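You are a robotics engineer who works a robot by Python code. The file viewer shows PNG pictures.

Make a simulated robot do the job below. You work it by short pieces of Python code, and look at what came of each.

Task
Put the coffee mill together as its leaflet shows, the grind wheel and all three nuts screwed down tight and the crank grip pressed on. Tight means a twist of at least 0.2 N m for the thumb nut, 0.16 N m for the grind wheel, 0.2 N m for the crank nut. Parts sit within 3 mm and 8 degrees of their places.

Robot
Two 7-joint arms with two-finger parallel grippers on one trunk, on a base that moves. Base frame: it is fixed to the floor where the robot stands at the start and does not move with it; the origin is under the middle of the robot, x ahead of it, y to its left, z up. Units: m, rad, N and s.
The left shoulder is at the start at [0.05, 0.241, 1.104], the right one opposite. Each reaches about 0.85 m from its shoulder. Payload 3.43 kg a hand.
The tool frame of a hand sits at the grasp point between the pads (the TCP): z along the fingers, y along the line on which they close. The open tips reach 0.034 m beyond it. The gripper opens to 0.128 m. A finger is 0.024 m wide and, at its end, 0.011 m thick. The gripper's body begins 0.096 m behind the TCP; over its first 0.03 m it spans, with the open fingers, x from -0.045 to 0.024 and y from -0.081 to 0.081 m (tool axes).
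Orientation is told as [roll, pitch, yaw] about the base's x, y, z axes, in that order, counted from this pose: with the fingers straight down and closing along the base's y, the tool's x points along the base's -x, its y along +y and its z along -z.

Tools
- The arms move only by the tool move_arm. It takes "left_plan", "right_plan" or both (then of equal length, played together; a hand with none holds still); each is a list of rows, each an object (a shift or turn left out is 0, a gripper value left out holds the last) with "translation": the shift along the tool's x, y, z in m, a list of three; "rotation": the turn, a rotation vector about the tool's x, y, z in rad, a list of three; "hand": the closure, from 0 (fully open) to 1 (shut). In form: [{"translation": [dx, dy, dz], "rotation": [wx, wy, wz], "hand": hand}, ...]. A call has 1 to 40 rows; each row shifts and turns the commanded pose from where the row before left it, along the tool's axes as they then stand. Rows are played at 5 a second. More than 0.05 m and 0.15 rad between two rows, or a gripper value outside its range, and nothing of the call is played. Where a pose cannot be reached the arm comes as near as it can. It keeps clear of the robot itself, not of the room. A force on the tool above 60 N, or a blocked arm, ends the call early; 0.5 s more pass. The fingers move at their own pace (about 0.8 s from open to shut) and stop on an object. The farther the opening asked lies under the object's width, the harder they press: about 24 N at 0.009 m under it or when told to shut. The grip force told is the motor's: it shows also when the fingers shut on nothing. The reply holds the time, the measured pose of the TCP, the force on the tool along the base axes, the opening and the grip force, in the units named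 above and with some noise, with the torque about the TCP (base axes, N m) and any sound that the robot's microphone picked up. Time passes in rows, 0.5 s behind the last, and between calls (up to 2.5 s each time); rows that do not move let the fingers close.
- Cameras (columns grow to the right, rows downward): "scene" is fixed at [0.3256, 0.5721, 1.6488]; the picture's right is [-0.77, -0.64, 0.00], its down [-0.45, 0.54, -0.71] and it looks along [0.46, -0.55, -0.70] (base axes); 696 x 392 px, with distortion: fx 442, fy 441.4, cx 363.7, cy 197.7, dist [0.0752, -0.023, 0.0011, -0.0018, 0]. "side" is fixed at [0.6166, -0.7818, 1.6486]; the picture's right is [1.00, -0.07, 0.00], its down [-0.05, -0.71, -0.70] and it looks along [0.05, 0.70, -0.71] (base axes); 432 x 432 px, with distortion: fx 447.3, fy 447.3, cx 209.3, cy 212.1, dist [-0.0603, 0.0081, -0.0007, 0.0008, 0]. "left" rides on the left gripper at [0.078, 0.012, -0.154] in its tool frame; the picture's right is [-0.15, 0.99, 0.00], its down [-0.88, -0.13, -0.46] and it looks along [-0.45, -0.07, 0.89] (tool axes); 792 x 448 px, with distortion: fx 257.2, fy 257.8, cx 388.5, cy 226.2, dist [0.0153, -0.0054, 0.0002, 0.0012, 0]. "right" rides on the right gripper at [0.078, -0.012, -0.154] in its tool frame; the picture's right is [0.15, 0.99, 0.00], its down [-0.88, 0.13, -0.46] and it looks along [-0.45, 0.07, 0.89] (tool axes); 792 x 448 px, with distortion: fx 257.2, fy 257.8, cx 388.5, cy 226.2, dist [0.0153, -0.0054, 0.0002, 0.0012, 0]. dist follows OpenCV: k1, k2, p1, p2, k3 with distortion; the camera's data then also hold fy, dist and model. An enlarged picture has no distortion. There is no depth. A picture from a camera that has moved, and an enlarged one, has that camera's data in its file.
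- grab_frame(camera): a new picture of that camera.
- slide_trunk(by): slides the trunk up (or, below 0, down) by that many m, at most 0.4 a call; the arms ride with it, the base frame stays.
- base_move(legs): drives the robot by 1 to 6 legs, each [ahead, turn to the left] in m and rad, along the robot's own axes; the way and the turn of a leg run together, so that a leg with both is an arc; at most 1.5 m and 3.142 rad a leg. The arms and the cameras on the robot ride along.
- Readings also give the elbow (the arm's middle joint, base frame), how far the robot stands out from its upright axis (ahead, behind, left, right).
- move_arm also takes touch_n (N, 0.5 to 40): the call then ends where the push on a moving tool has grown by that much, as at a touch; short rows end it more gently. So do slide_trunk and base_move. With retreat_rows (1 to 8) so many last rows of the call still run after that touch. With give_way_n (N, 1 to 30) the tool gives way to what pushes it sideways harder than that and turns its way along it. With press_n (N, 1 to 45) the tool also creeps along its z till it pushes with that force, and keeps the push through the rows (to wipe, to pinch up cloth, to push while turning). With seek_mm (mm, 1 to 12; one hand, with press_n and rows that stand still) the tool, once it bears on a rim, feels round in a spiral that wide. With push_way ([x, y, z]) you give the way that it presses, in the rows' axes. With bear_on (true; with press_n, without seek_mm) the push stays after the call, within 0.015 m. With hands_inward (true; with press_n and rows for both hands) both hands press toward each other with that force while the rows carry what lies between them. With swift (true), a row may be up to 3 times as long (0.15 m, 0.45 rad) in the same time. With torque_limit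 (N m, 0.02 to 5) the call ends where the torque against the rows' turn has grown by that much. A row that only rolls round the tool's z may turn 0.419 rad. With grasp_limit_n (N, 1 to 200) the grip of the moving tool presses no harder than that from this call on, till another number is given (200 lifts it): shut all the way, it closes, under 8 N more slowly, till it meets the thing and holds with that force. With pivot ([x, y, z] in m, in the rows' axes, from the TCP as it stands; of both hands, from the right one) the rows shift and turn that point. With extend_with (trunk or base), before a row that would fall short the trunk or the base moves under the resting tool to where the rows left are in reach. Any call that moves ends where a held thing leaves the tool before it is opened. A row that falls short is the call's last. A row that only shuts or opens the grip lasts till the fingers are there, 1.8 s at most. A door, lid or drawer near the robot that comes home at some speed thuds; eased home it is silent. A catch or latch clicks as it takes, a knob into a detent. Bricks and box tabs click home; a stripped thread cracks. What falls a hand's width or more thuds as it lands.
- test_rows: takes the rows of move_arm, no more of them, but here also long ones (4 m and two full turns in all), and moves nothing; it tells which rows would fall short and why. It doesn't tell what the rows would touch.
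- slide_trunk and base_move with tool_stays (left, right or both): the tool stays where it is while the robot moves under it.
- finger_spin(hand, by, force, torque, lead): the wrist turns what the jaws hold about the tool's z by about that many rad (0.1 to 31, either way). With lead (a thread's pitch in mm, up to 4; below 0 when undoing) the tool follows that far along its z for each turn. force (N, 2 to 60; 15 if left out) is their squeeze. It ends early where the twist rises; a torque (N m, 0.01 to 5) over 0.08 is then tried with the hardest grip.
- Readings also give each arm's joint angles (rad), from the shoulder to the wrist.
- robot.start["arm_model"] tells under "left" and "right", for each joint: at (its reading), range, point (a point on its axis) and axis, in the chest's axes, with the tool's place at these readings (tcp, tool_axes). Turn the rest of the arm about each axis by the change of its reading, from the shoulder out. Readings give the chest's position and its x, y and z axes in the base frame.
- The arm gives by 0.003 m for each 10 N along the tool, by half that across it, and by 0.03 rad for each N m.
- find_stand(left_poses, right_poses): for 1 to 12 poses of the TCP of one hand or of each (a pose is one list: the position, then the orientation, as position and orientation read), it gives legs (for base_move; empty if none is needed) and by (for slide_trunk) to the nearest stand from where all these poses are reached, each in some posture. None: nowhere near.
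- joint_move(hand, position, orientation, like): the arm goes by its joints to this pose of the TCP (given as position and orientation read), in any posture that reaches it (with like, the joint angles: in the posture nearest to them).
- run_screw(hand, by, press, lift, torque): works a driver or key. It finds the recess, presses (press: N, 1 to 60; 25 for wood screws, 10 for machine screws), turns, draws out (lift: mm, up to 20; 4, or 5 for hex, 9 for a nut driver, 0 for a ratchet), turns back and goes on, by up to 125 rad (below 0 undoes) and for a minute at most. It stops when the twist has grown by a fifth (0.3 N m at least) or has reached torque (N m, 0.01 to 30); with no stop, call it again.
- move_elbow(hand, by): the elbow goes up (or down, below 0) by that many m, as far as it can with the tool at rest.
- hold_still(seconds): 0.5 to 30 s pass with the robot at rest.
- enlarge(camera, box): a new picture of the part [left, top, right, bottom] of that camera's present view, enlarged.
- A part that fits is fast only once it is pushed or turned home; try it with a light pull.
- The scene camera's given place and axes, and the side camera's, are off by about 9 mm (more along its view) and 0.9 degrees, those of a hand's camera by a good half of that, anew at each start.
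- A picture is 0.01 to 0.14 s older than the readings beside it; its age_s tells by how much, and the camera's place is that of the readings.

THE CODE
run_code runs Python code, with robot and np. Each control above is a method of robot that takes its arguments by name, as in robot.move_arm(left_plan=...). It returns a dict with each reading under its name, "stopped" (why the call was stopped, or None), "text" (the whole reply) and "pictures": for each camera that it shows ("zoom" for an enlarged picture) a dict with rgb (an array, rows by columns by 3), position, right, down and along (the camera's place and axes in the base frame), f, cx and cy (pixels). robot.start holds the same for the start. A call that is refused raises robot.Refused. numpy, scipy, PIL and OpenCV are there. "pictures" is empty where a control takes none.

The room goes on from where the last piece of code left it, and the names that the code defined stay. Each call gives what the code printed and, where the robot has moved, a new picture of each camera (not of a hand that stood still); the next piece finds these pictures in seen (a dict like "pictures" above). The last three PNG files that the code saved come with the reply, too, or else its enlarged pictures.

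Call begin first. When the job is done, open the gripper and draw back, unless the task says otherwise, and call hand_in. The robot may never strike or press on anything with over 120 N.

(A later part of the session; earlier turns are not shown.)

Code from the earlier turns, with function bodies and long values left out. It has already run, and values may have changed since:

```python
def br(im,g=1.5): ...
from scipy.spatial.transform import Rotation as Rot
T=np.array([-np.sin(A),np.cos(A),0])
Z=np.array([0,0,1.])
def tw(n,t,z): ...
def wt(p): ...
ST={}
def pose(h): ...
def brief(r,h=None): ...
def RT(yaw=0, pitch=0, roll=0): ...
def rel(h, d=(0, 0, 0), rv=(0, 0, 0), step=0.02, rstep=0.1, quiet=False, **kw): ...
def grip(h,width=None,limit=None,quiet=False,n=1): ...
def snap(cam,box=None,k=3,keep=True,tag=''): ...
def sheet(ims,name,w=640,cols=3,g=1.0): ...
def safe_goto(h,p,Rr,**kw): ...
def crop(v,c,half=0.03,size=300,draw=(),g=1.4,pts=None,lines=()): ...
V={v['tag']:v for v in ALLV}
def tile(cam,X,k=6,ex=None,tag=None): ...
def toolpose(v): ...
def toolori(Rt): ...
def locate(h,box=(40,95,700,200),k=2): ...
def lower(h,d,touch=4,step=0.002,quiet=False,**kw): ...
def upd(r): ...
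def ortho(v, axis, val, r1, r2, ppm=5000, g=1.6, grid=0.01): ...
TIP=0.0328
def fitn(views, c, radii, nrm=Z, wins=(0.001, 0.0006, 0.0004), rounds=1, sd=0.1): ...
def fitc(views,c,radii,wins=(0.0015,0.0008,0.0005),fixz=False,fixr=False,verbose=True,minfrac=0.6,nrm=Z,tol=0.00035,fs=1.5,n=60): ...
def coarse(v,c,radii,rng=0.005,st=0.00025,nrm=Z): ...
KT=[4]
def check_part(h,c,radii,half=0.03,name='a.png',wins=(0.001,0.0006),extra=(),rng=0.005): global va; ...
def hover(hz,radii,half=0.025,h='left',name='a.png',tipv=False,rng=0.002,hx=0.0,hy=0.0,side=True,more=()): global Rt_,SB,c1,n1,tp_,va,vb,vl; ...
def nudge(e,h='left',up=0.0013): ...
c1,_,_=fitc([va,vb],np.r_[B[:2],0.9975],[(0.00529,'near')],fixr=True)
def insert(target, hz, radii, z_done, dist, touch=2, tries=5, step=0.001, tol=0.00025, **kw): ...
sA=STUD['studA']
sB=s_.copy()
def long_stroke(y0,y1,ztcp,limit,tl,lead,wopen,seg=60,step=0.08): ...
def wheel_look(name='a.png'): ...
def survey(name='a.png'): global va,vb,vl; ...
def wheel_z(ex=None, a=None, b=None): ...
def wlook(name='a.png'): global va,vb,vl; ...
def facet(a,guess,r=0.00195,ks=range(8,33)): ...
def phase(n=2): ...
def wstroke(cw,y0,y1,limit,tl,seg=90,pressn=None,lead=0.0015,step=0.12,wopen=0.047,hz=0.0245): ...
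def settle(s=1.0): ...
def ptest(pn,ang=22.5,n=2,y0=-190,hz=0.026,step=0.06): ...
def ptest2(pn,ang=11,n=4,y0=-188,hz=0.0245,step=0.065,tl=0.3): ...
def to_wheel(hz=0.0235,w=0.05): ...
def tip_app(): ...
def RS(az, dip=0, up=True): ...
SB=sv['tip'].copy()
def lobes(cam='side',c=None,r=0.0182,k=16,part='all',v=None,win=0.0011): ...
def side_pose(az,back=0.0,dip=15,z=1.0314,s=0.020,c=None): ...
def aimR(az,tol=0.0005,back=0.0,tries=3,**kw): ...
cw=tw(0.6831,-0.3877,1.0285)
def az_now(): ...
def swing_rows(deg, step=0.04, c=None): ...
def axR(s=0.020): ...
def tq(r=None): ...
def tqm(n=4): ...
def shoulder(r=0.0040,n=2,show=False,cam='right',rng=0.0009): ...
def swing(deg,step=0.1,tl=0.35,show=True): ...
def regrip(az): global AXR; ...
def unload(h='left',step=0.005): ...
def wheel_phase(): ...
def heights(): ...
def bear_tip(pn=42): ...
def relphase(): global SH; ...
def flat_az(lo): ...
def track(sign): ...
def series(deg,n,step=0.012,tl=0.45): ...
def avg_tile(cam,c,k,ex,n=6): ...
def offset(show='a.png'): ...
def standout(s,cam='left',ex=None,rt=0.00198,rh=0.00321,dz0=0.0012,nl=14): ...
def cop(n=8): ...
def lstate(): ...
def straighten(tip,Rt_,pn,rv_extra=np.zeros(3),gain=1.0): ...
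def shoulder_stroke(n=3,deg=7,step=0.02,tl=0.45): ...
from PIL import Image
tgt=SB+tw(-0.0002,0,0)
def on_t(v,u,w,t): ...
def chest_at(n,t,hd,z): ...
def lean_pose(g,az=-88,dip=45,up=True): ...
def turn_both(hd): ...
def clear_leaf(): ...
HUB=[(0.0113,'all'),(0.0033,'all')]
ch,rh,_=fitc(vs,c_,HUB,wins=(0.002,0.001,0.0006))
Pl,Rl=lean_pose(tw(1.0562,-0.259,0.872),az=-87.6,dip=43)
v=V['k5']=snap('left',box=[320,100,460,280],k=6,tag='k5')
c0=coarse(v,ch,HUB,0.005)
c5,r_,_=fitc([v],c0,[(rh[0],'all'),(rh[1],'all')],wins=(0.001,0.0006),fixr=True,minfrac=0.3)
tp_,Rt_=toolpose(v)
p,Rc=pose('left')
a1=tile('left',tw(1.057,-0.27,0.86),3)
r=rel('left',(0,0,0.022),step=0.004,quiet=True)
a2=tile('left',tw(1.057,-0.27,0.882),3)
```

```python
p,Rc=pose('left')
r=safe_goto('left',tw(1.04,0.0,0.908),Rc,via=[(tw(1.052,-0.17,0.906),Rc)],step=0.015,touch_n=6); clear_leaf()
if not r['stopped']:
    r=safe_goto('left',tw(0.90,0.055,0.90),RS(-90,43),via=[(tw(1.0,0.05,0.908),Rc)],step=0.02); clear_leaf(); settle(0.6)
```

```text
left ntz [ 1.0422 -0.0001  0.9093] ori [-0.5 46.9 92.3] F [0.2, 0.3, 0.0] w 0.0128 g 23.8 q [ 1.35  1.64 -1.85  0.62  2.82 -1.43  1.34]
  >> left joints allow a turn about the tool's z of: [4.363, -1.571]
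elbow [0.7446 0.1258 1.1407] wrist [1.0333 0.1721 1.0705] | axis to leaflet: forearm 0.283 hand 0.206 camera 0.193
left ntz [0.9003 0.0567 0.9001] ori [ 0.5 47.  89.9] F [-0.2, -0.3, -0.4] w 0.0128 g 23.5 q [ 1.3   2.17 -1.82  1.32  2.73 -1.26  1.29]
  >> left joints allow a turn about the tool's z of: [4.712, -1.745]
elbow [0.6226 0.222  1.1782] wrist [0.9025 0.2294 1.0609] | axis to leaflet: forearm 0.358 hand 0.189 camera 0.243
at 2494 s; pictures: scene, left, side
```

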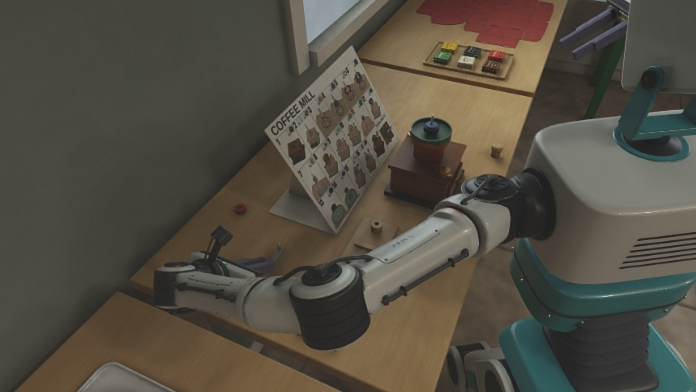

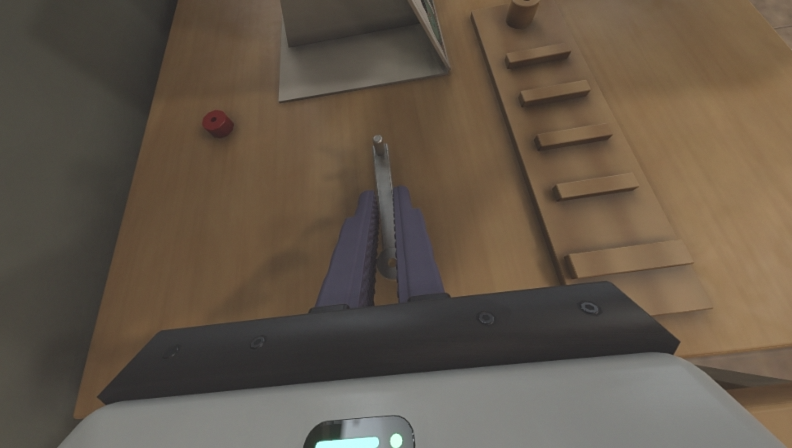

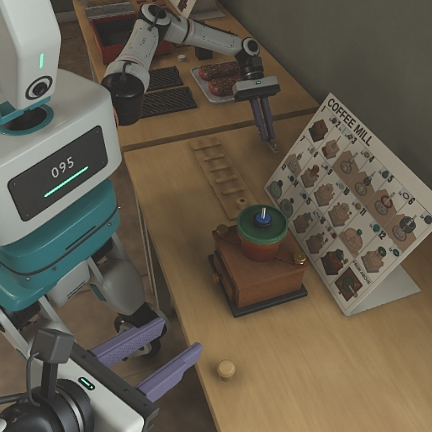

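```python
rel('left',(0,0,-0.018),step=0.005,touch_n=2.5,quiet=True)
r=lower('left',0.014,touch=2,step=0.0012); settle(0.5); print(ST['left_mean force'])
if r['stopped']:
    grip('left',0.028,n=2); rel('left',(0,0.0,0.04),step=0.008); settle(0.6)
    V['k6']=snap('left',box=[300,90,480,280],k=5,tag='k6')
    safe_goto('left',tw(0.90,0.03,0.97),RT(0),via=[(tw(0.90,0.04,0.97),RT(88))],hand=1-0.04/0.128); settle(0.6)
```

```text
left ntz [0.8996 0.0563 0.8733] ori [ 0.3 47.  89.9] F [-0.8, 0.7, 0.4] w 0.0128 g 23.7 q [ 1.52  2.17 -1.94  1.29  2.59 -1.27  1.32]
STOPPED: stopped in row 9 (left hand): the force on the tool changed by as much as was asked; the commanded pose now lies on the row's line, as far along as the tool got
  >> left joints allow a turn about the tool's z of: [4.538, -1.745] | stopped in row 9 (left hand): the force on the tool changed by as much as was asked; the commanded pose now lies on the row's line, as far along as the tool got
   went down 7.7 of 14.0 mm
[-0.48, 0.05, 0.12]
left ntz [0.8996 0.0563 0.8733] ori [ 0.3 47.  89.9] F [0.11, 0.11, -0.06] w 0.0277 g 0.1 q [ 1.52  2.17 -1.94  1.29  2.59 -1.27  1.33]
  >> left joints allow a turn about the tool's z of: [4.538, -1.745]
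left ntz [0.9003 0.0556 0.9123] ori [ 0.3 47.  89.9] F [-0.2, 0.9, -1.1] w 0.0277 g 0.1 q [ 1.44  2.2  -1.8   1.34  2.58 -1.32  1.4 ]
  >> left joints allow a turn about the tool's z of: [4.712, -1.745]
left ntz [0.901  0.0297 0.9712] ori [-0.1  0.1  0. ] F [0.5, -0.1, 0.6] w 0.0401 g 0.1 q [ 0.98  2.12 -1.1   1.74  1.86 -1.47  0.66]
  >> left joints allow a turn about the tool's z of: [3.665, -2.967]
at 2508 s; pictures: scene, left, side, 4518_zoom.png, 4519_zoom.png, 4520_zoom.png
```

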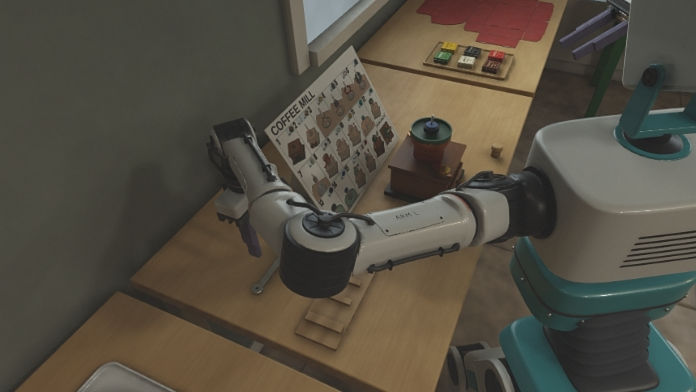

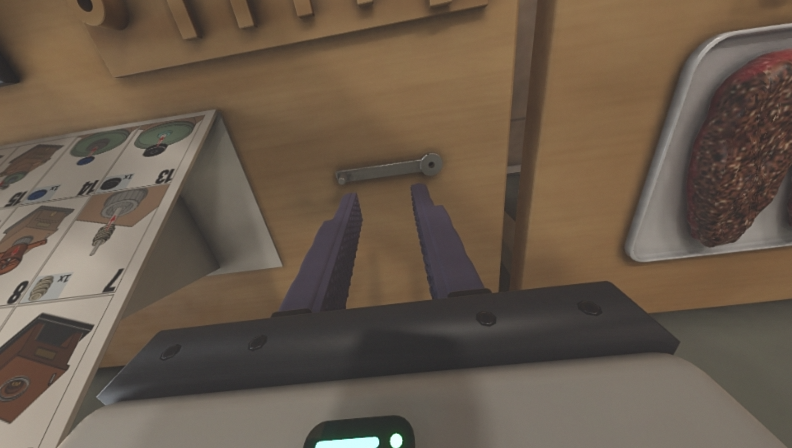

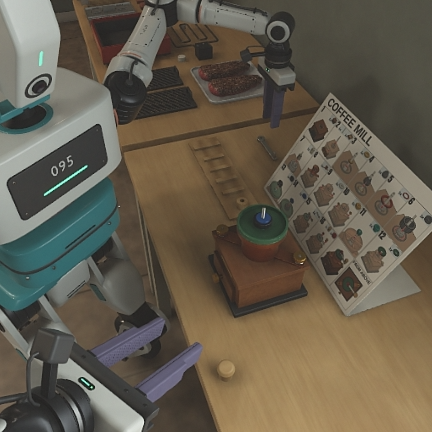

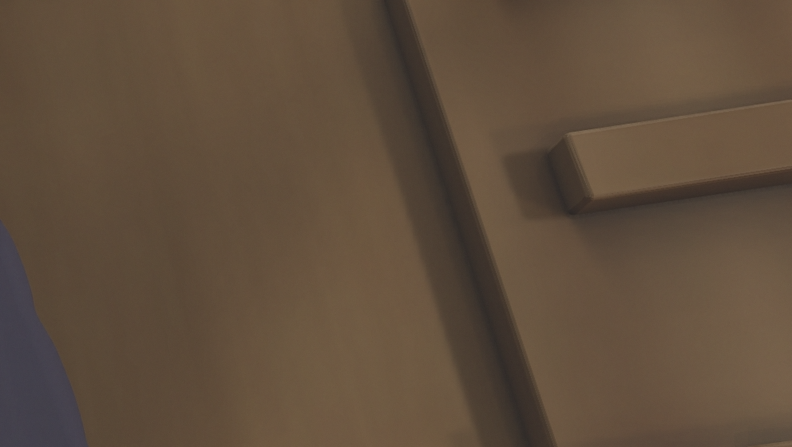

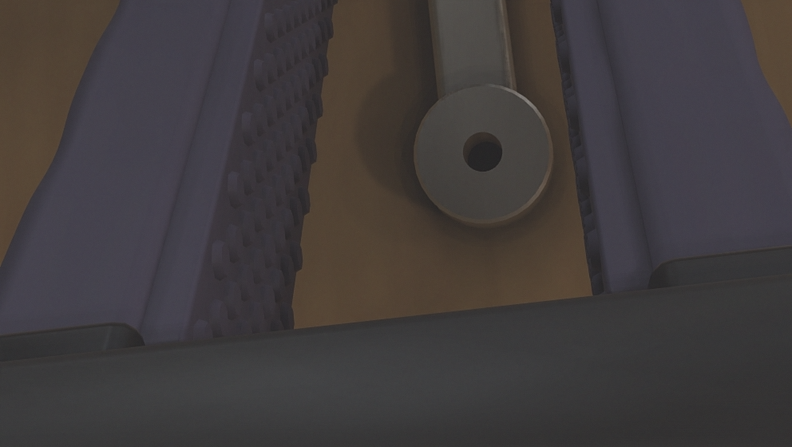

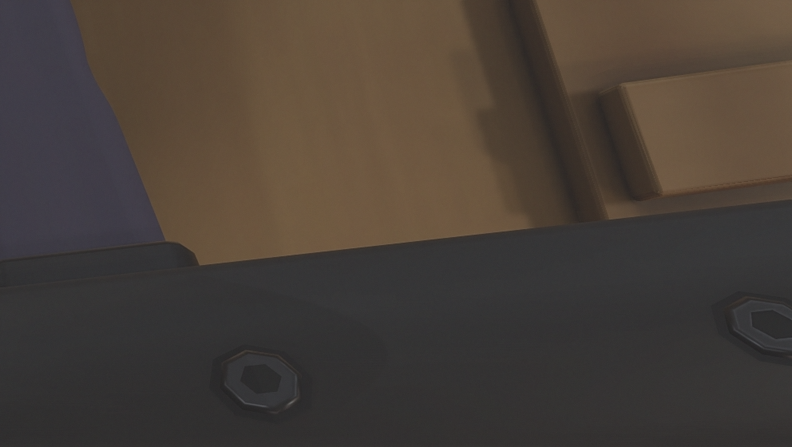

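```python
V['k7']=snap('left',box=[325,140,455,200],k=6,tag='k7')
safe_goto('left',tw(0.875,0.025,0.915),RT(0,-42),hand=0.0); settle(0.8)
V['k8']=snap('left',box=[310,150,470,230],k=6,tag='k8')
vs=[V['k6'],V['k7'],V['k8']]
for v in vs:
    c0=coarse(v,tw(0.900,0.079,0.853),HUB,0.006); c_,r_,_=fitc([v],c0,HUB,wins=(0.001,0.0006),fixz=True)
Image.fromarray(np.vstack([ortho(V['k7'],'z',0.853,(0.10,-0.04),(0.88,0.925),ppm=9000,g=1.9),ortho(V['k8'],'n',0.9,(0.10,-0.04),(0.825,0.885),ppm=9000,g=1.9)])).save('a.png')
```

```text
left ntz [0.8739 0.0252 0.9149] ori [ -0.3 -42.2   0.1] F [0.1, 0.8, 0.0] w 0.1277 g 0.0 q [ 1.23  2.44 -1.7   2.45  0.65 -0.88  1.45]
  >> left joints allow a turn about the tool's z of: [6.109, -1.92]
[0.8994 0.0794 0.853 ] r [11.816   3.3308] good 2 / 2 [0.9 1. ]
[0.9003 0.0783 0.853 ] r [11.7742  3.3549] good 2 / 2 [0.68 1.  ]
[0.8971 0.0786 0.853 ] r [11.2642  3.3162] good 1 / 2 [0.45 0.63]
at 2511 s; pictures: scene, left, side, a.png
```

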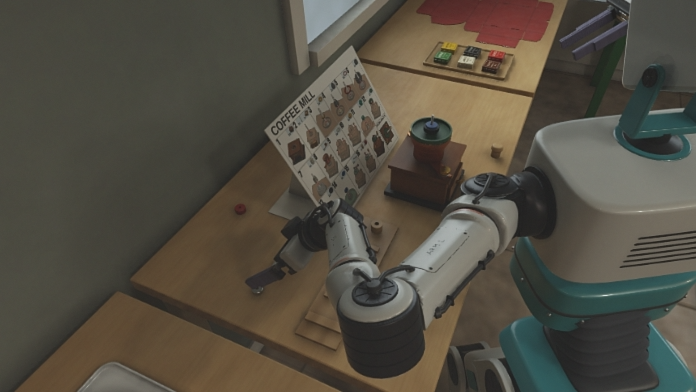

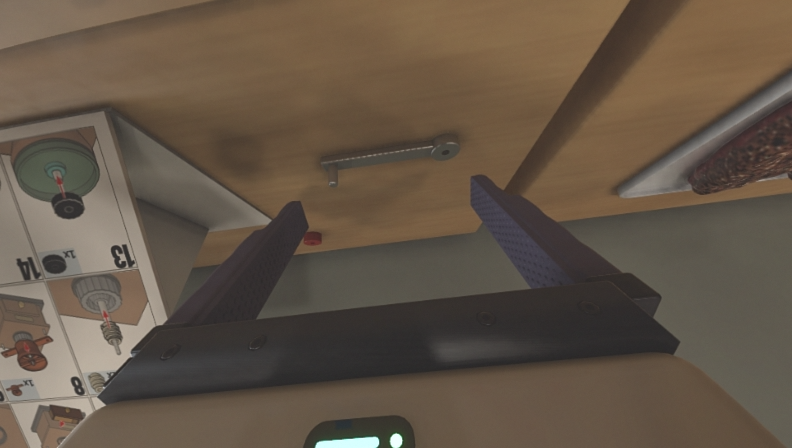

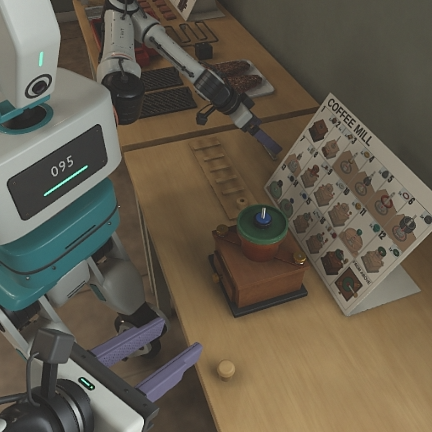

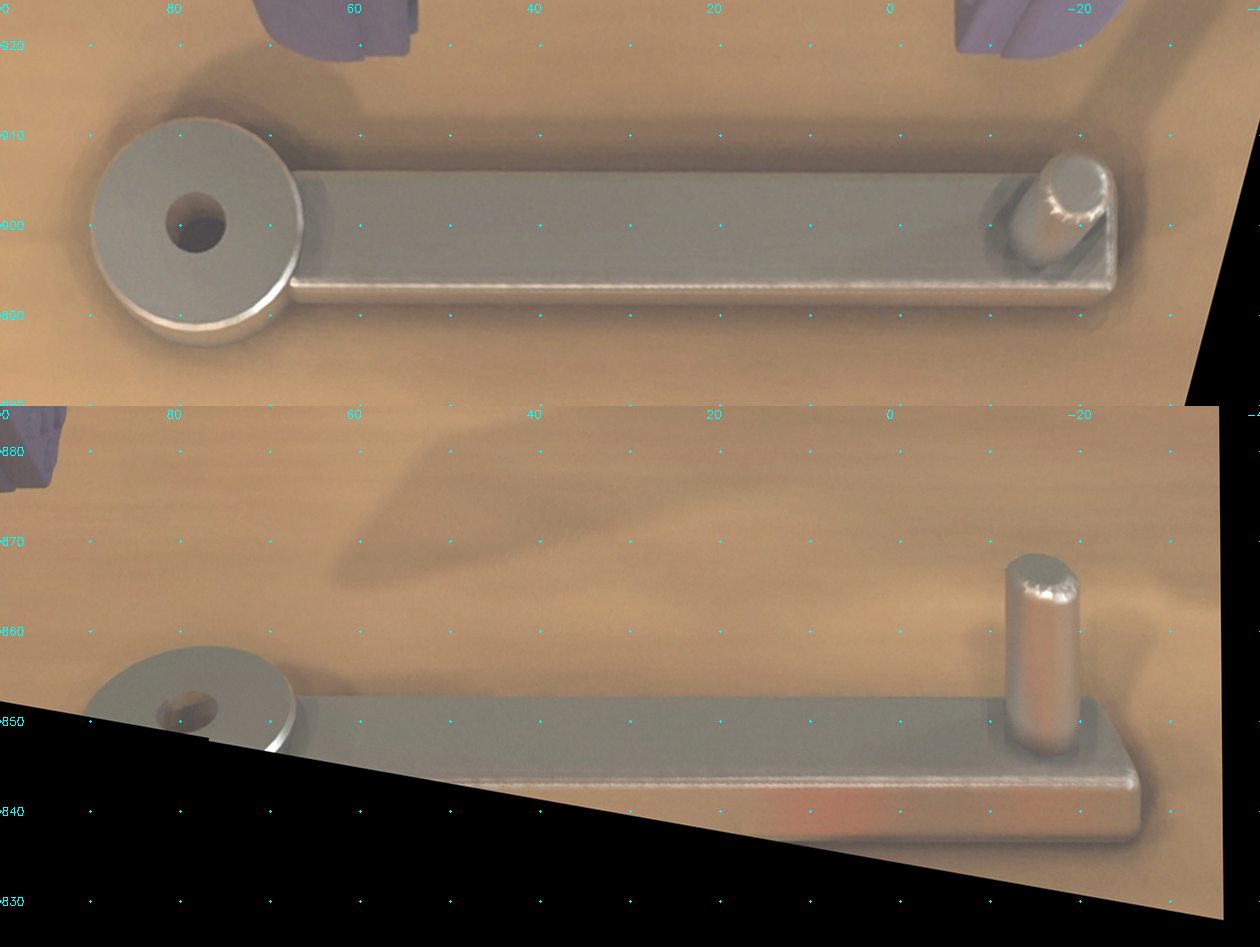

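```python
ch=tw(0.8998,0.0785,0.8513); HUB=[(0.0116,'all'),(0.00332,'all')]
safe_goto('left',tw(0.8997,0.043,0.915),RT(-90),via=[(tw(0.90,0.04,0.96),RT(-10))],hand=1-0.032/0.128); settle(0.8)
KT[0]=5; ok,dw,d=check_part('left',ch,HUB,half=0.02); print(ok,wt(dw))
v=snap('left',box=[330,90,450,290],k=5,keep=False); tp_,Rt_=toolpose(v); print('tcp',wt(tp_),toolori(Rt_))
Image.fromarray(ortho(v,'z',0.849,(0.10,-0.04),(0.865,0.935),ppm=8000,g=1.9)).save('b.png')
```

```text
left ntz [0.8996 0.0438 0.9156] ori [  0.2  -0.1 -90.1] F [-0.5, 0.3, -0.4] w 0.0322 g 0.2 q [ 1.    2.11 -1.29  1.75  1.82 -1.31 -0.94]
  >> left joints allow a turn about the tool's z of: [2.094, -4.538]
[0.9004 0.0768 0.8513] r [11.6   3.32] good 2 / 2 [0.52 1.  ]
   part in tool (mm) [34.96  0.23 64.16]
True [ 0.0003  0.0348 -0.0642]
tcp [0.9002 0.0419 0.9155] [  0.06  -0.09 -90.  ]
at 2517 s; pictures: scene, left, side, a.png, b.png
```

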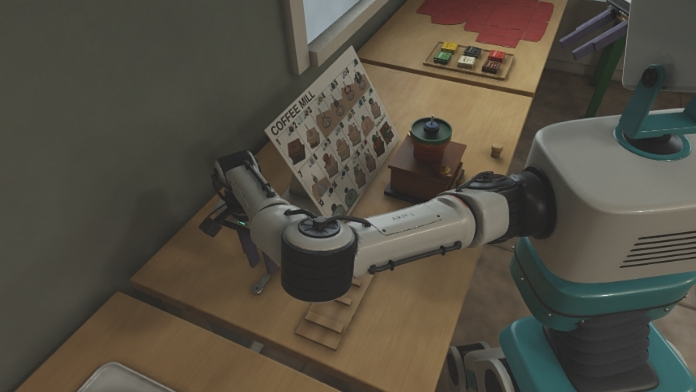

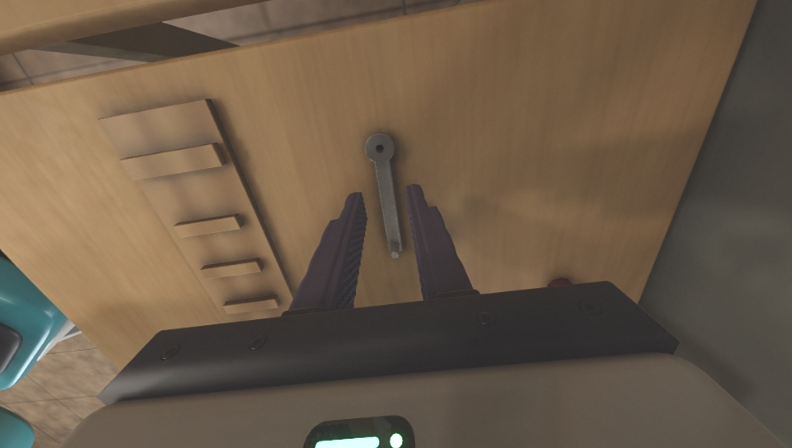

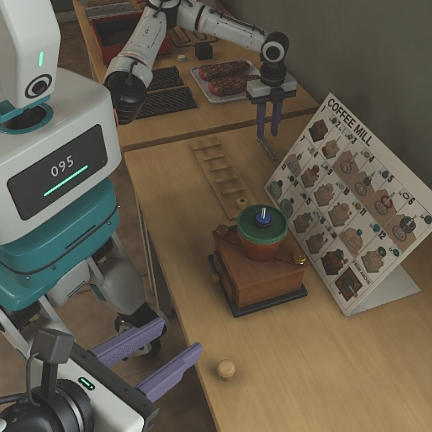

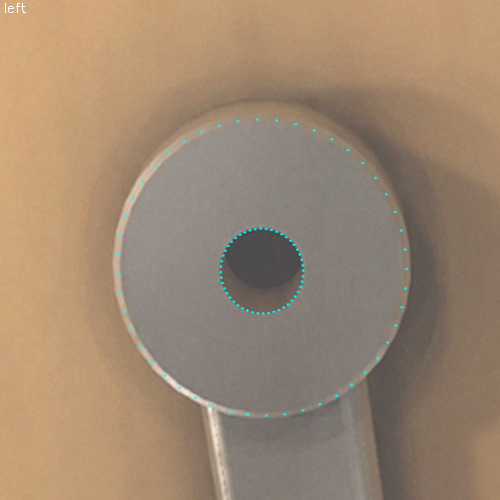

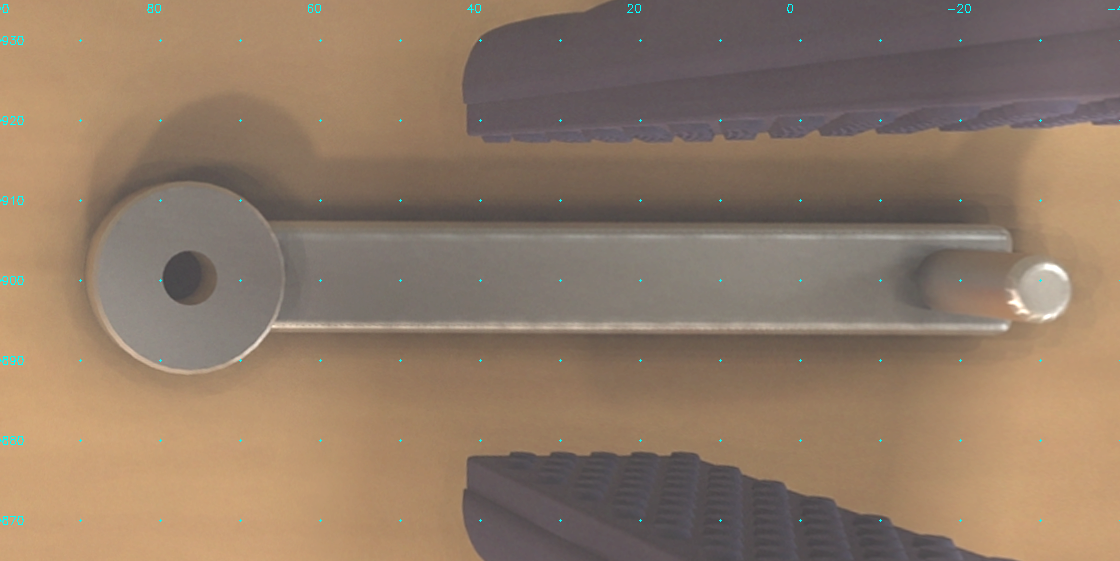

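```python
ch=tw(0.9004,0.0768,0.8513)
rel('left',(0,0,-0.034),step=0.005,touch_n=3,quiet=True)
r=lower('left',0.010,touch=2.5,step=0.0012); print('tips z',pose('left')[0][2]-TIP)
if r['stopped']: rel('left',(0,0,0.0008),quiet=True)
settle(0.5); ok,dw,d=check_part('left',ch,HUB,half=0.02)
grip('left',None,limit=40,n=3); ok,dw,d=check_part('left',ch,HUB,half=0.02); dH=d.copy()
rel('left',(0,0,0.04),step=0.005,quiet=True); settle(0.8); brief(ST,'left')
p,Rc=pose('left'); ok,dw,d=check_part('left',toolpose(tile('left',p,6))[0]+Rc@dH,HUB,half=0.02)
pinref=tile('left',p+Rc@[-0.03,0,0.015],2)
```

```text
left ntz [0.8999 0.0435 0.8743] ori [  0.1  -0.1 -90. ] F [0.7, -0.1, -0.3] w 0.0322 g 0.1 q [ 0.99  2.07 -1.4   1.75  1.79 -1.19 -0.93]
STOPPED: stopped in row 9 (left hand): the force on the tool changed by as much as was asked; the commanded pose now lies on the row's line, as far along as the tool got
  >> left joints allow a turn about the tool's z of: [2.094, -4.014] | stopped in row 9 (left hand): the force on the tool changed by as much as was asked; the commanded pose now lies on the row's line, as far along as the tool got
   went down 6.2 of 10.0 mm
tips z 0.8414999999999999
[0.8995 0.0792 0.8513] r [11.6   3.32] good 2 / 2 [0.73 1.  ]
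   part in tool (mm) [34.53  0.54 24.09]
left ntz [0.8992 0.044  0.8753] ori [  0.2  -0.1 -90. ] F [-0.3, -0.12, 0.07] w 0.0129 g 23.8 q [ 0.99  2.08 -1.4   1.75  1.79 -1.19 -0.93]
  >> left joints allow a turn about the tool's z of: [2.094, -4.014]
[0.8992 0.0793 0.8513] r [11.6   3.32] good 2 / 2 [0.72 0.9 ]
   part in tool (mm) [34.54  0.25 24.  ]
left ntz [0.8996 0.0439 0.9151] ori [  0.2  -0.1 -90. ] F [0.19, 0.05, -0.11] w 0.0129 g 23.6 q [ 0.99  2.12 -1.28  1.75  1.82 -1.3  -0.94]
[0.9007 0.0787 0.892 ] r [11.6   3.32] good 2 / 2 [0.88 1.  ]
   part in tool (mm) [34.52  0.31 24.03]
at 2527 s; pictures: scene, left, side, a.png
```

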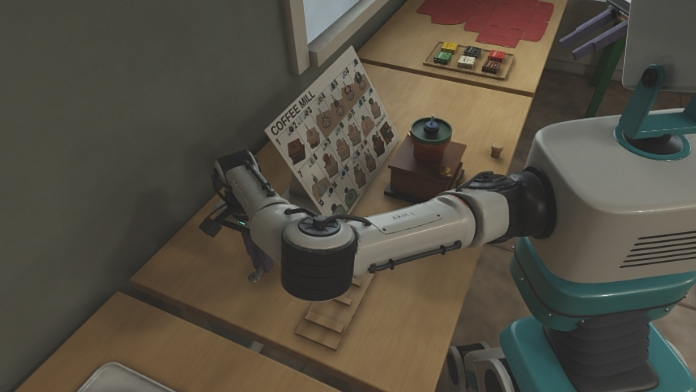

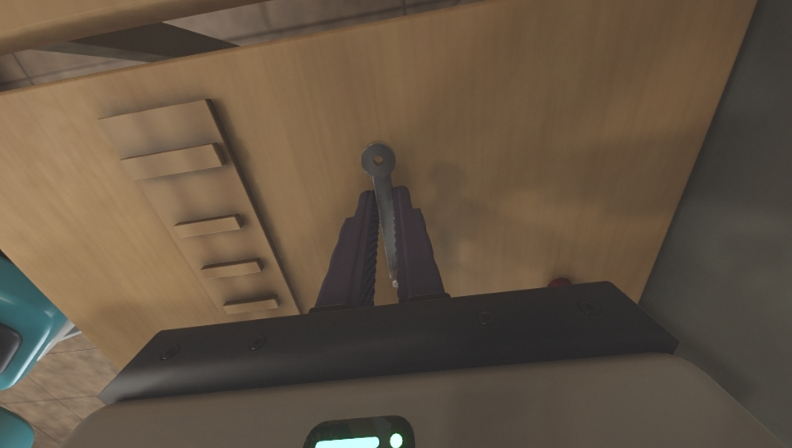

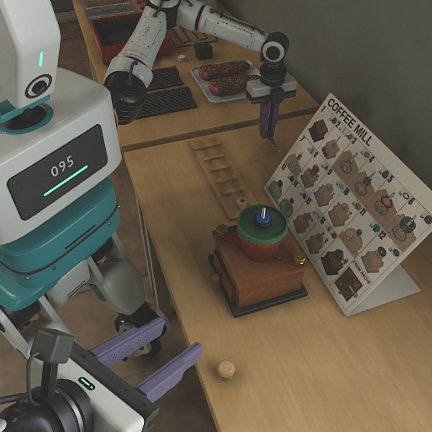

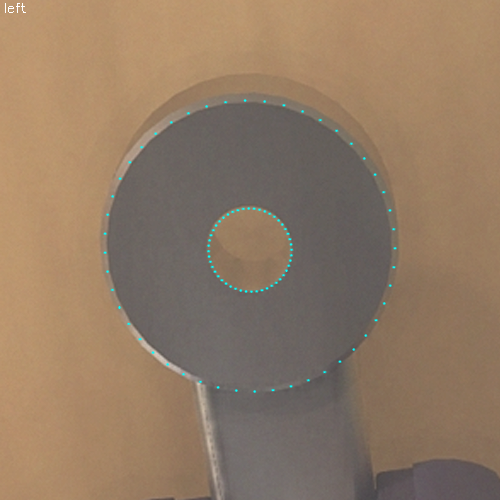

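```python
safe_goto('left',tw(0.93,0.08,1.0),RT(-80),quiet=True)
turn_both(-35)
Rk=RT(-65); Pk=np.r_[SB[:2],1.118]-Rk@[0.0345,0.0003,0]
safe_goto('left',Pk,Rk,via=[(tw(0.84,0.04,1.07),RT(-75)),(tw(0.75,-0.12,1.125),RT(-70)),(tw(0.71,-0.28,1.125),RT(-65))]); settle(0.9)
hover(0.024,HUB,hx=0.0345,hy=0.0003,tipv=True); print('tip',wt(SB),'hub',wt(c1))
```

```text
base [  0.259  -0.142 -35.174] None [0.484, 0.28, 0.651, 0.606]
left ntz [0.9294 0.0787 1.0018] ori [  0.    0.2 -80. ] F [-0.1, -0.8, -0.8] w 0.0129 g 24.1 q [ 1.03  1.25 -0.55  1.35  1.28 -2.02 -0.84]
right ntz [ 0.4183 -0.6605  1.1602] ori [  -0.1   60.  -145.1] F [-0.3, -0.3, 0.1] w 0.0484 g 0.1 q [ 1.26  1.51 -0.84  1.68 -0.67  1.39 -0.94]
left ntz [ 0.6971 -0.4192  1.117 ] ori [ -0.2  -0.1 -65.3] F [0.0, -0.8, -1.0] w 0.0129 g 23.7 q [ 1.97  0.11 -1.59  1.04  1.91 -1.79  0.44]
  >> left joints allow a turn about the tool's z of: [3.491, -2.618]
n 131 tcp [ 0.6981 -0.4199  1.1169] [ -0.04  -0.28 -65.16]
[ 0.6837 -0.3885  1.0928] r [11.6   3.32] good 1 / 2 [0.6 1. ]
   in tool, z assumed [34.58  0.16 24.  ]
[ 0.6837 -0.3884  1.0932] r [11.6   3.32] good 4 / 4 [0.63 1.   0.65 1.  ]
   in tool, two views [34.67  0.19 23.58]
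[ 0.6812 -0.3908  1.0625] r [1.95] good 1 / 1 [0.78]
tip [ 0.6834 -0.3879  1.0591] hub [ 0.6837 -0.3884  1.0932]
at 2541 s; pictures: scene, left, side, a.png
```

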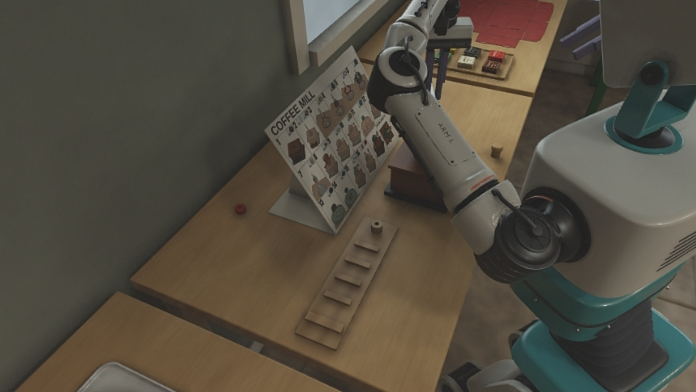

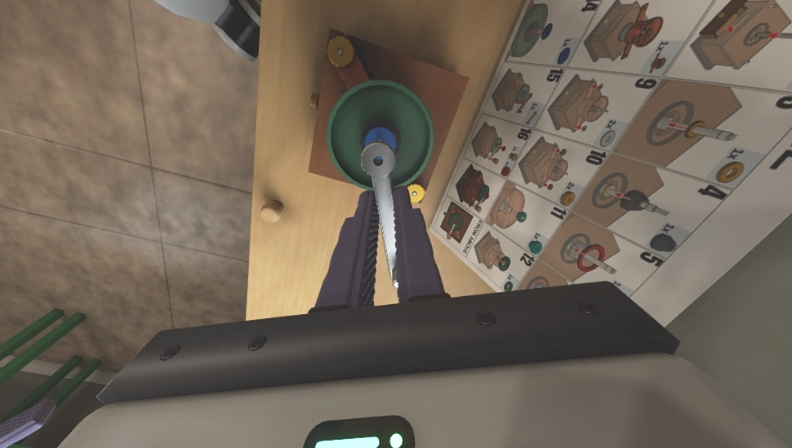

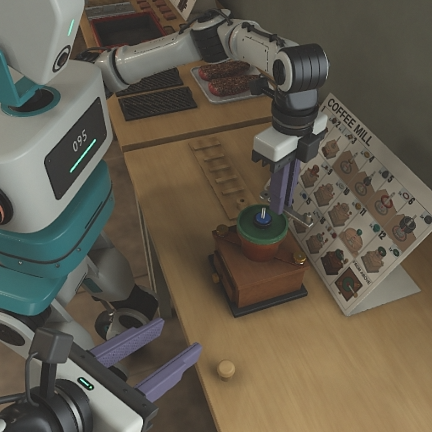

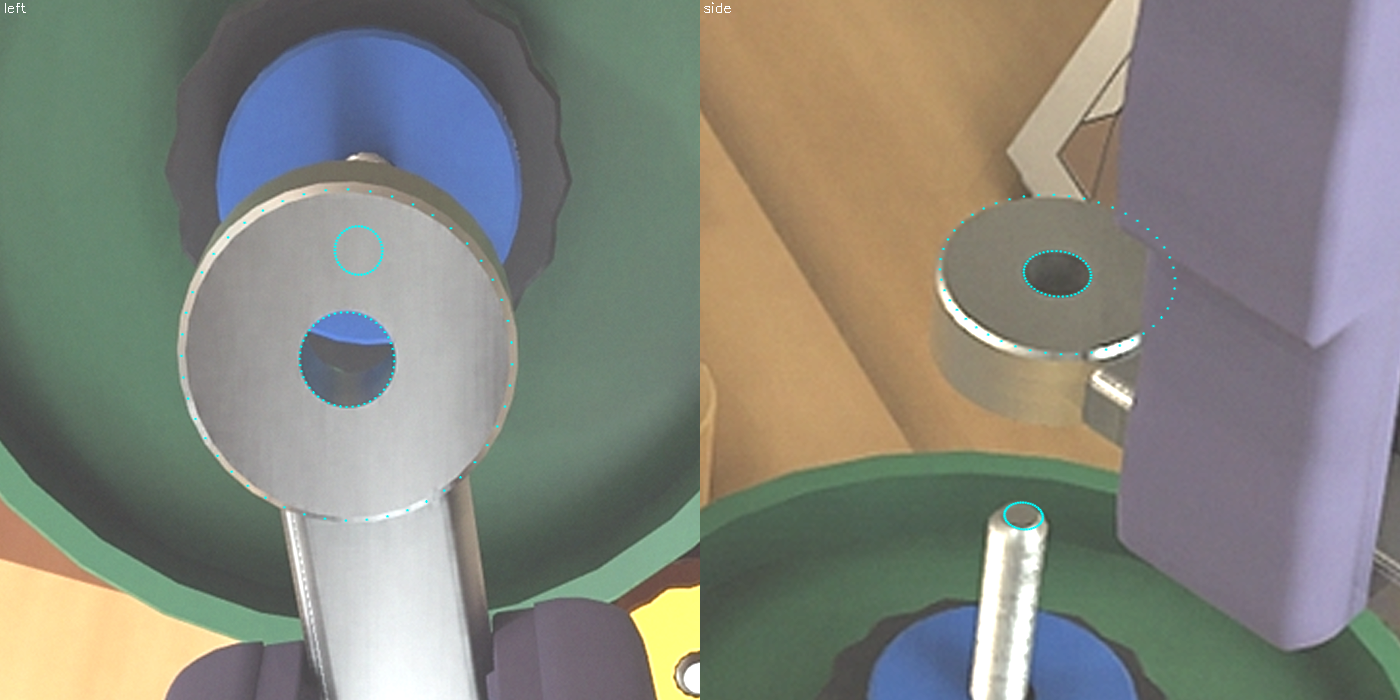

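```python
hz=0.0237
rel('left',(0,0,-(c1[2]-0.0105-SB[2]-0.003)),step=0.005,touch_n=2,quiet=True); settle(0.7)
ok=insert(tgt,hz,HUB,z_done=SB[2]+hz+0.0105-0.005,dist=0.004,hx=0.0346,hy=0.0002); print(ok); brief(ST,'left'); hover(hz,HUB,hx=0.0346,hy=0.0002)
```

```text
n 125 tcp [ 0.6988 -0.4197  1.0964] [ -0.05  -0.27 -65.15]
[ 0.6844 -0.3883  1.0725] r [11.6   3.32] good 2 / 2 [0.62 1.  ]
   in tool, z assumed [34.66  0.19 23.7 ]
[ 0.6844 -0.3882  1.0726] r [11.6   3.32] good 4 / 4 [0.62 1.   0.7  1.  ]
   in tool, two views [34.71  0.17 23.62]
err [ -1.18   0.33 -13.48]
   went down 10.8 of 11.7 mm
True
left ntz [ 0.6979 -0.4191  1.0853] ori [ -0.1  -0.2 -65.1] F [-0.37, -0.08, -0.16] w 0.0129 g 23.1 q [ 1.92  0.14 -1.6   1.12  1.87 -1.73  0.48]
n 123 tcp [ 0.6972 -0.4194  1.0851] [ -0.05  -0.27 -65.16]
[ 0.6828 -0.388   1.0612] r [11.6   3.32] good 2 / 2 [0.62 1.  ]
   in tool, z assumed [34.65  0.18 23.7 ]
[ 0.6827 -0.3879  1.0613] r [11.6   3.32] good 3 / 4 [0.65 1.   0.47 1.  ]
   in tool, two views [34.72  0.12 23.62]
at 2549 s; pictures: scene, left, side, a.png
```

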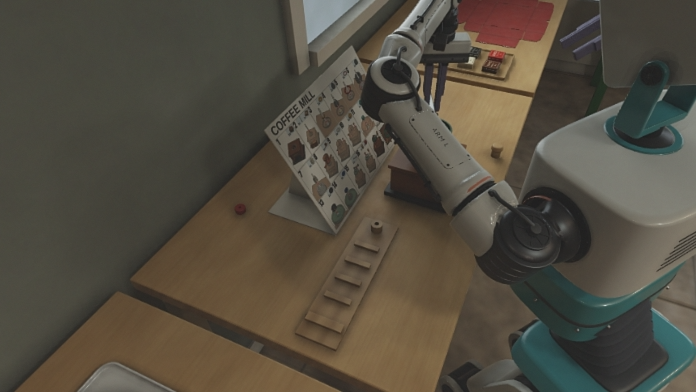

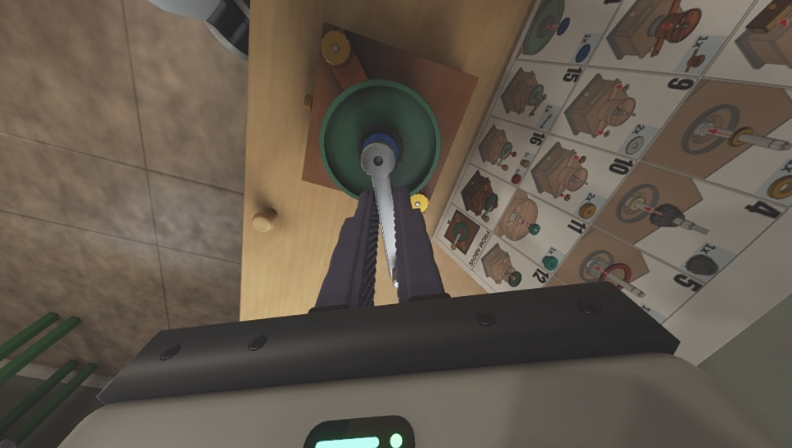

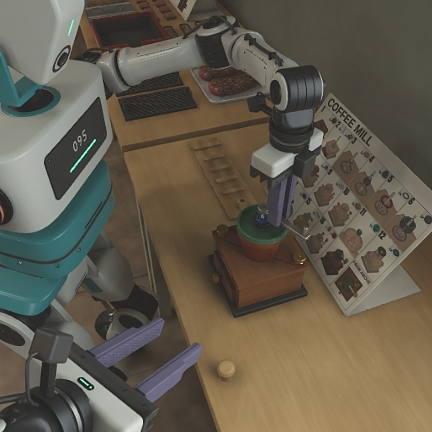

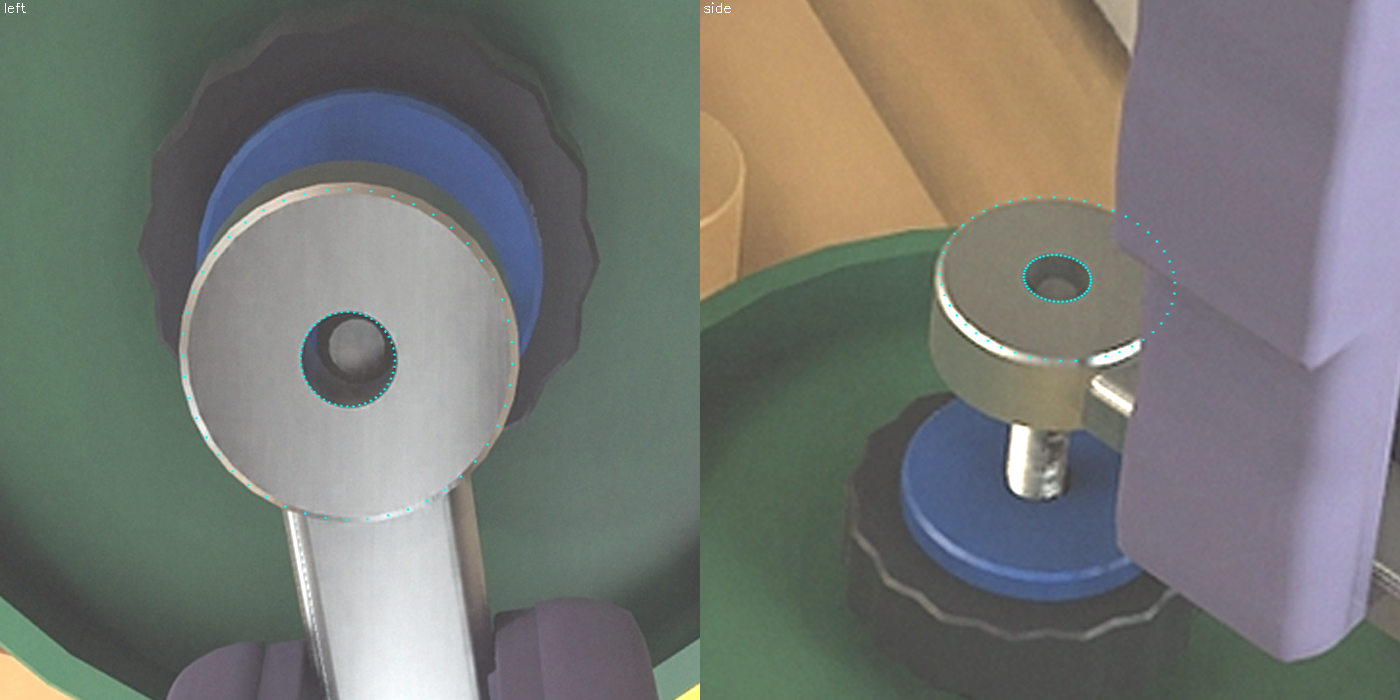

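```python
dg=wt(sB-sA); print('studs',wt(sA),wt(sB),'diagonal az',np.degrees(np.arctan2(dg[1],dg[0])))
nudge(np.array([0.0004,0.0]),up=0.0005)
r=lower('left',0.013,touch=2.5,step=0.002); settle(0.5); print(ST['left_mean force'])
def swingL(deg,c,step=0.05):
    p,Rc=pose('left'); c=np.r_[c[:2],p[2]]; n=int(np.ceil(abs(np.radians(deg))/step)); Q=Rot.from_rotvec(-Z*np.radians(deg)/n).as_matrix()
    return [{'translation':(Rc.T@(Q@(p-c)+c-p)).tolist(),'rotation':(Rc.T@(-Z*np.radians(deg)/n)).tolist()}]*n
if not r['stopped']:
    p,Rc=pose('left'); r=upd(robot.move_arm(left_plan=swingL(24.8,p+Rc@[0.0346,0.0002,0]),touch_n=4)); brief(r,'left'); settle(0.6)
    hover(hz,HUB,hx=0.0346,hy=0.0002,side=False)
```

```text
studs [ 0.6232 -0.3275  0.9621] [ 0.7432 -0.4477  0.962 ] diagonal az -45.03846904387785
left ntz [ 0.6976 -0.4189  1.0718] ori [ -0.1  -0.2 -65.1] F [0.3, -0.5, 0.3] w 0.0129 g 24.1 q [ 1.9   0.15 -1.6   1.15  1.86 -1.71  0.49]
  >> left joints allow a turn about the tool's z of: [3.491, -2.618]
   went down 13.5 of 13.0 mm
[-0.43, -0.09, -0.33]
left ntz [ 0.6822 -0.4231  1.0712] ori [ -0.1   0.2 -89.9] F [0.2, 0.4, -0.9] w 0.0129 g 23.9 q [ 1.88  0.13 -1.57  1.16  1.84 -1.73  0.1 ]
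  >> left joints allow a turn about the tool's z of: [3.142, -2.967]
n 81 tcp [ 0.6826 -0.4231  1.0713] [ -0.05   0.08 -89.94]
[ 0.6827 -0.3885  1.0476] r [11.6   3.32] good 0 / 2 [0.5 0.6]
   in tool, z assumed [34.53  0.17 23.7 ]
at 2555 s; pictures: scene, left, side, a.png
```

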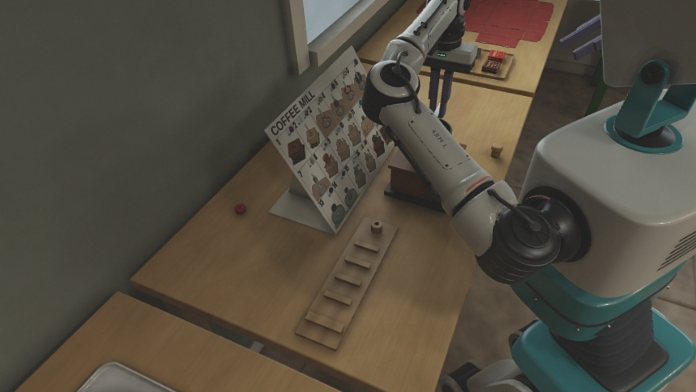

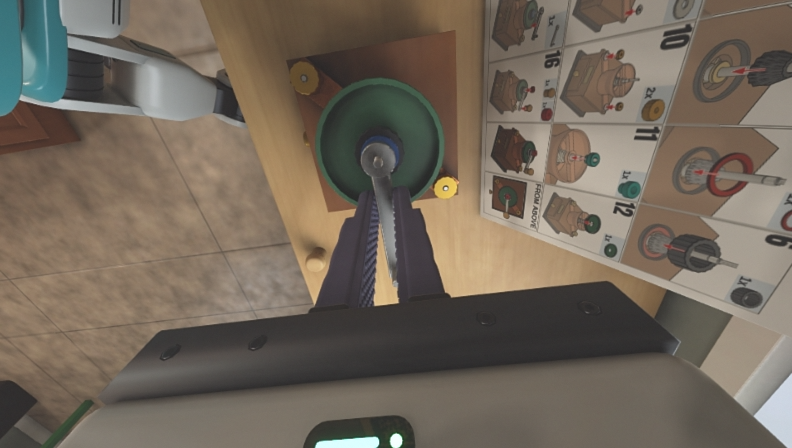

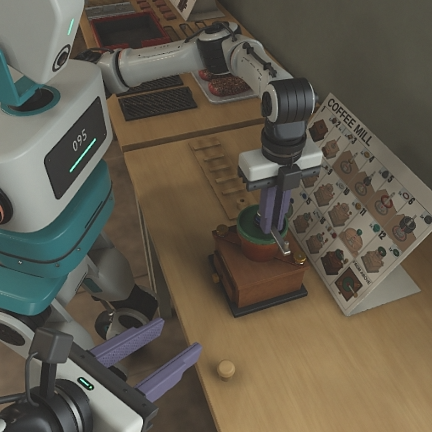

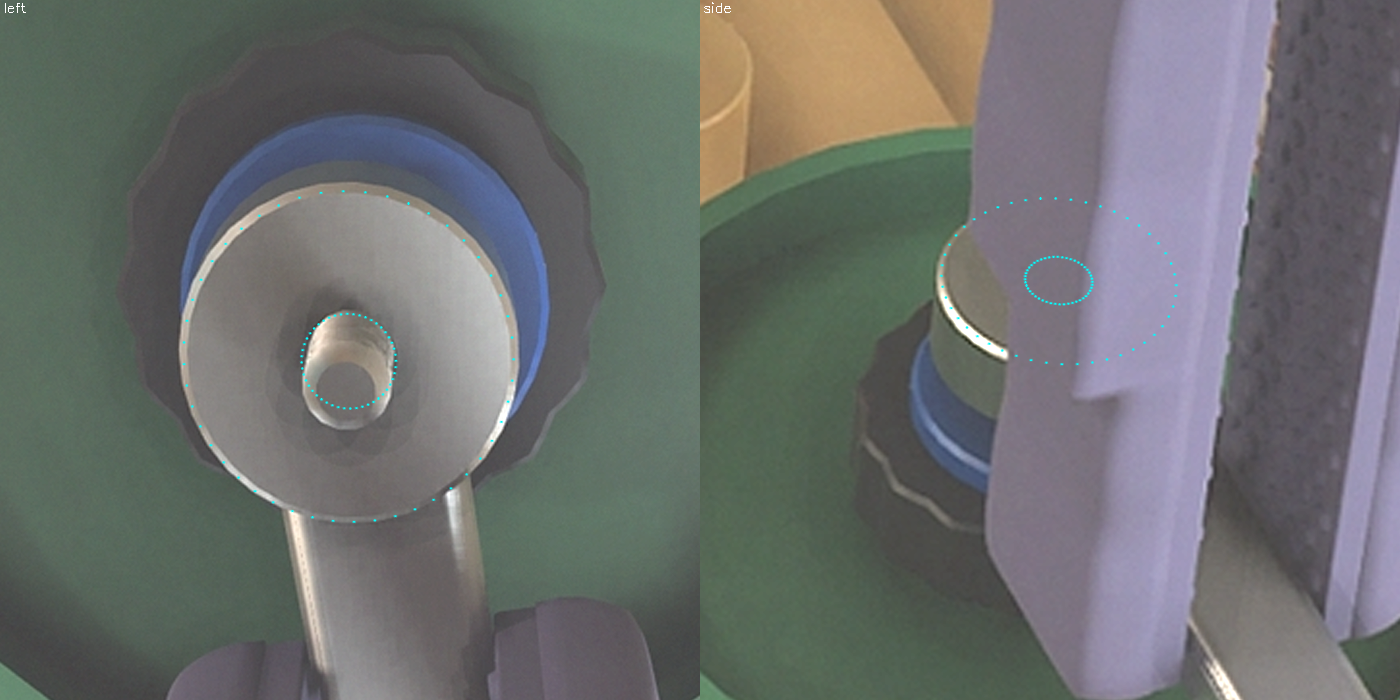

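```python
nudge(np.array([0.0004,0.0004]),up=0.0004)
r=lower('left',0.008,touch=2,step=0.001); settle(0.5); print(ST['left_mean force'])
hover(hz,HUB,hx=0.0346,hy=0.0002,side=False)
if c1[2]<1.0442:
    grip('left',0.03,n=3); settle(1.0); rel('left',(0,0,0.05),step=0.008,touch_n=3); settle(0.8)
    vl=locate('left'); c=np.r_[cw[:2],1.0428]; va=tile('left',c,6,vl['ex']); vb=tile('side',c-T*0.04,5)
    chub,nh=fitn([va,vb],c,[(0.0116,'far')],wins=(0.0015,0.0008,0.0005))
    sheet([crop(va,c,0.025,700,g=1.6),crop(vb,c-T*0.045,0.07,700,g=1.6,draw=[(c-T*0.095+Z*0.0155,0.003),(c,0.0116)])],'a.png',w=700)
```

```text
left ntz [ 0.6832 -0.4223  1.0661] ori [ -0.1   0.2 -89.8] F [-0.3, -0.2, 0.6] w 0.0129 g 24.1 q [ 1.87  0.13 -1.57  1.17  1.84 -1.72  0.1 ]
STOPPED: stopped in row 8 (left hand): the force on the tool changed by as much as was asked; the commanded pose now lies on the row's line, as far along as the tool got
  >> left joints allow a turn about the tool's z of: [3.142, -2.967] | stopped in row 8 (left hand): the force on the tool changed by as much as was asked; the commanded pose now lies on the row's line, as far along as the tool got
   went down 6.6 of 8.0 mm
[-0.13, 0.1, 0.35]
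n 80 tcp [ 0.6836 -0.4228  1.0663] [ -0.06   0.12 -89.93]
[ 0.6834 -0.388   1.0427] r [11.6   3.32] good 0 / 2 [0.57 0.6 ]
   in tool, z assumed [34.7  -0.13 23.7 ]
left ntz [ 0.6831 -0.4224  1.0661] ori [ -0.1   0.2 -89.8] F [-0.06, -0.15, -0.16] w 0.0303 g 0.0 q [ 1.87  0.13 -1.57  1.17  1.84 -1.72  0.1 ]
  >> left joints allow a turn about the tool's z of: [3.142, -2.967]
left ntz [ 0.6828 -0.4225  1.1176] ori [ -0.1   0.3 -89.9] F [-0.2, -0.7, 0.2] w 0.0303 g 0.0 q [ 1.94  0.09 -1.52  1.07  1.86 -1.82  0.06]
  >> left joints allow a turn about the tool's z of: [2.967, -3.316]
   centre [ 0.6828 -0.3905  1.0454] tilt deg (n,t) [ -0.87 -10.39] inl 0.67
at 2565 s; pictures: scene, left, side, a.png
```

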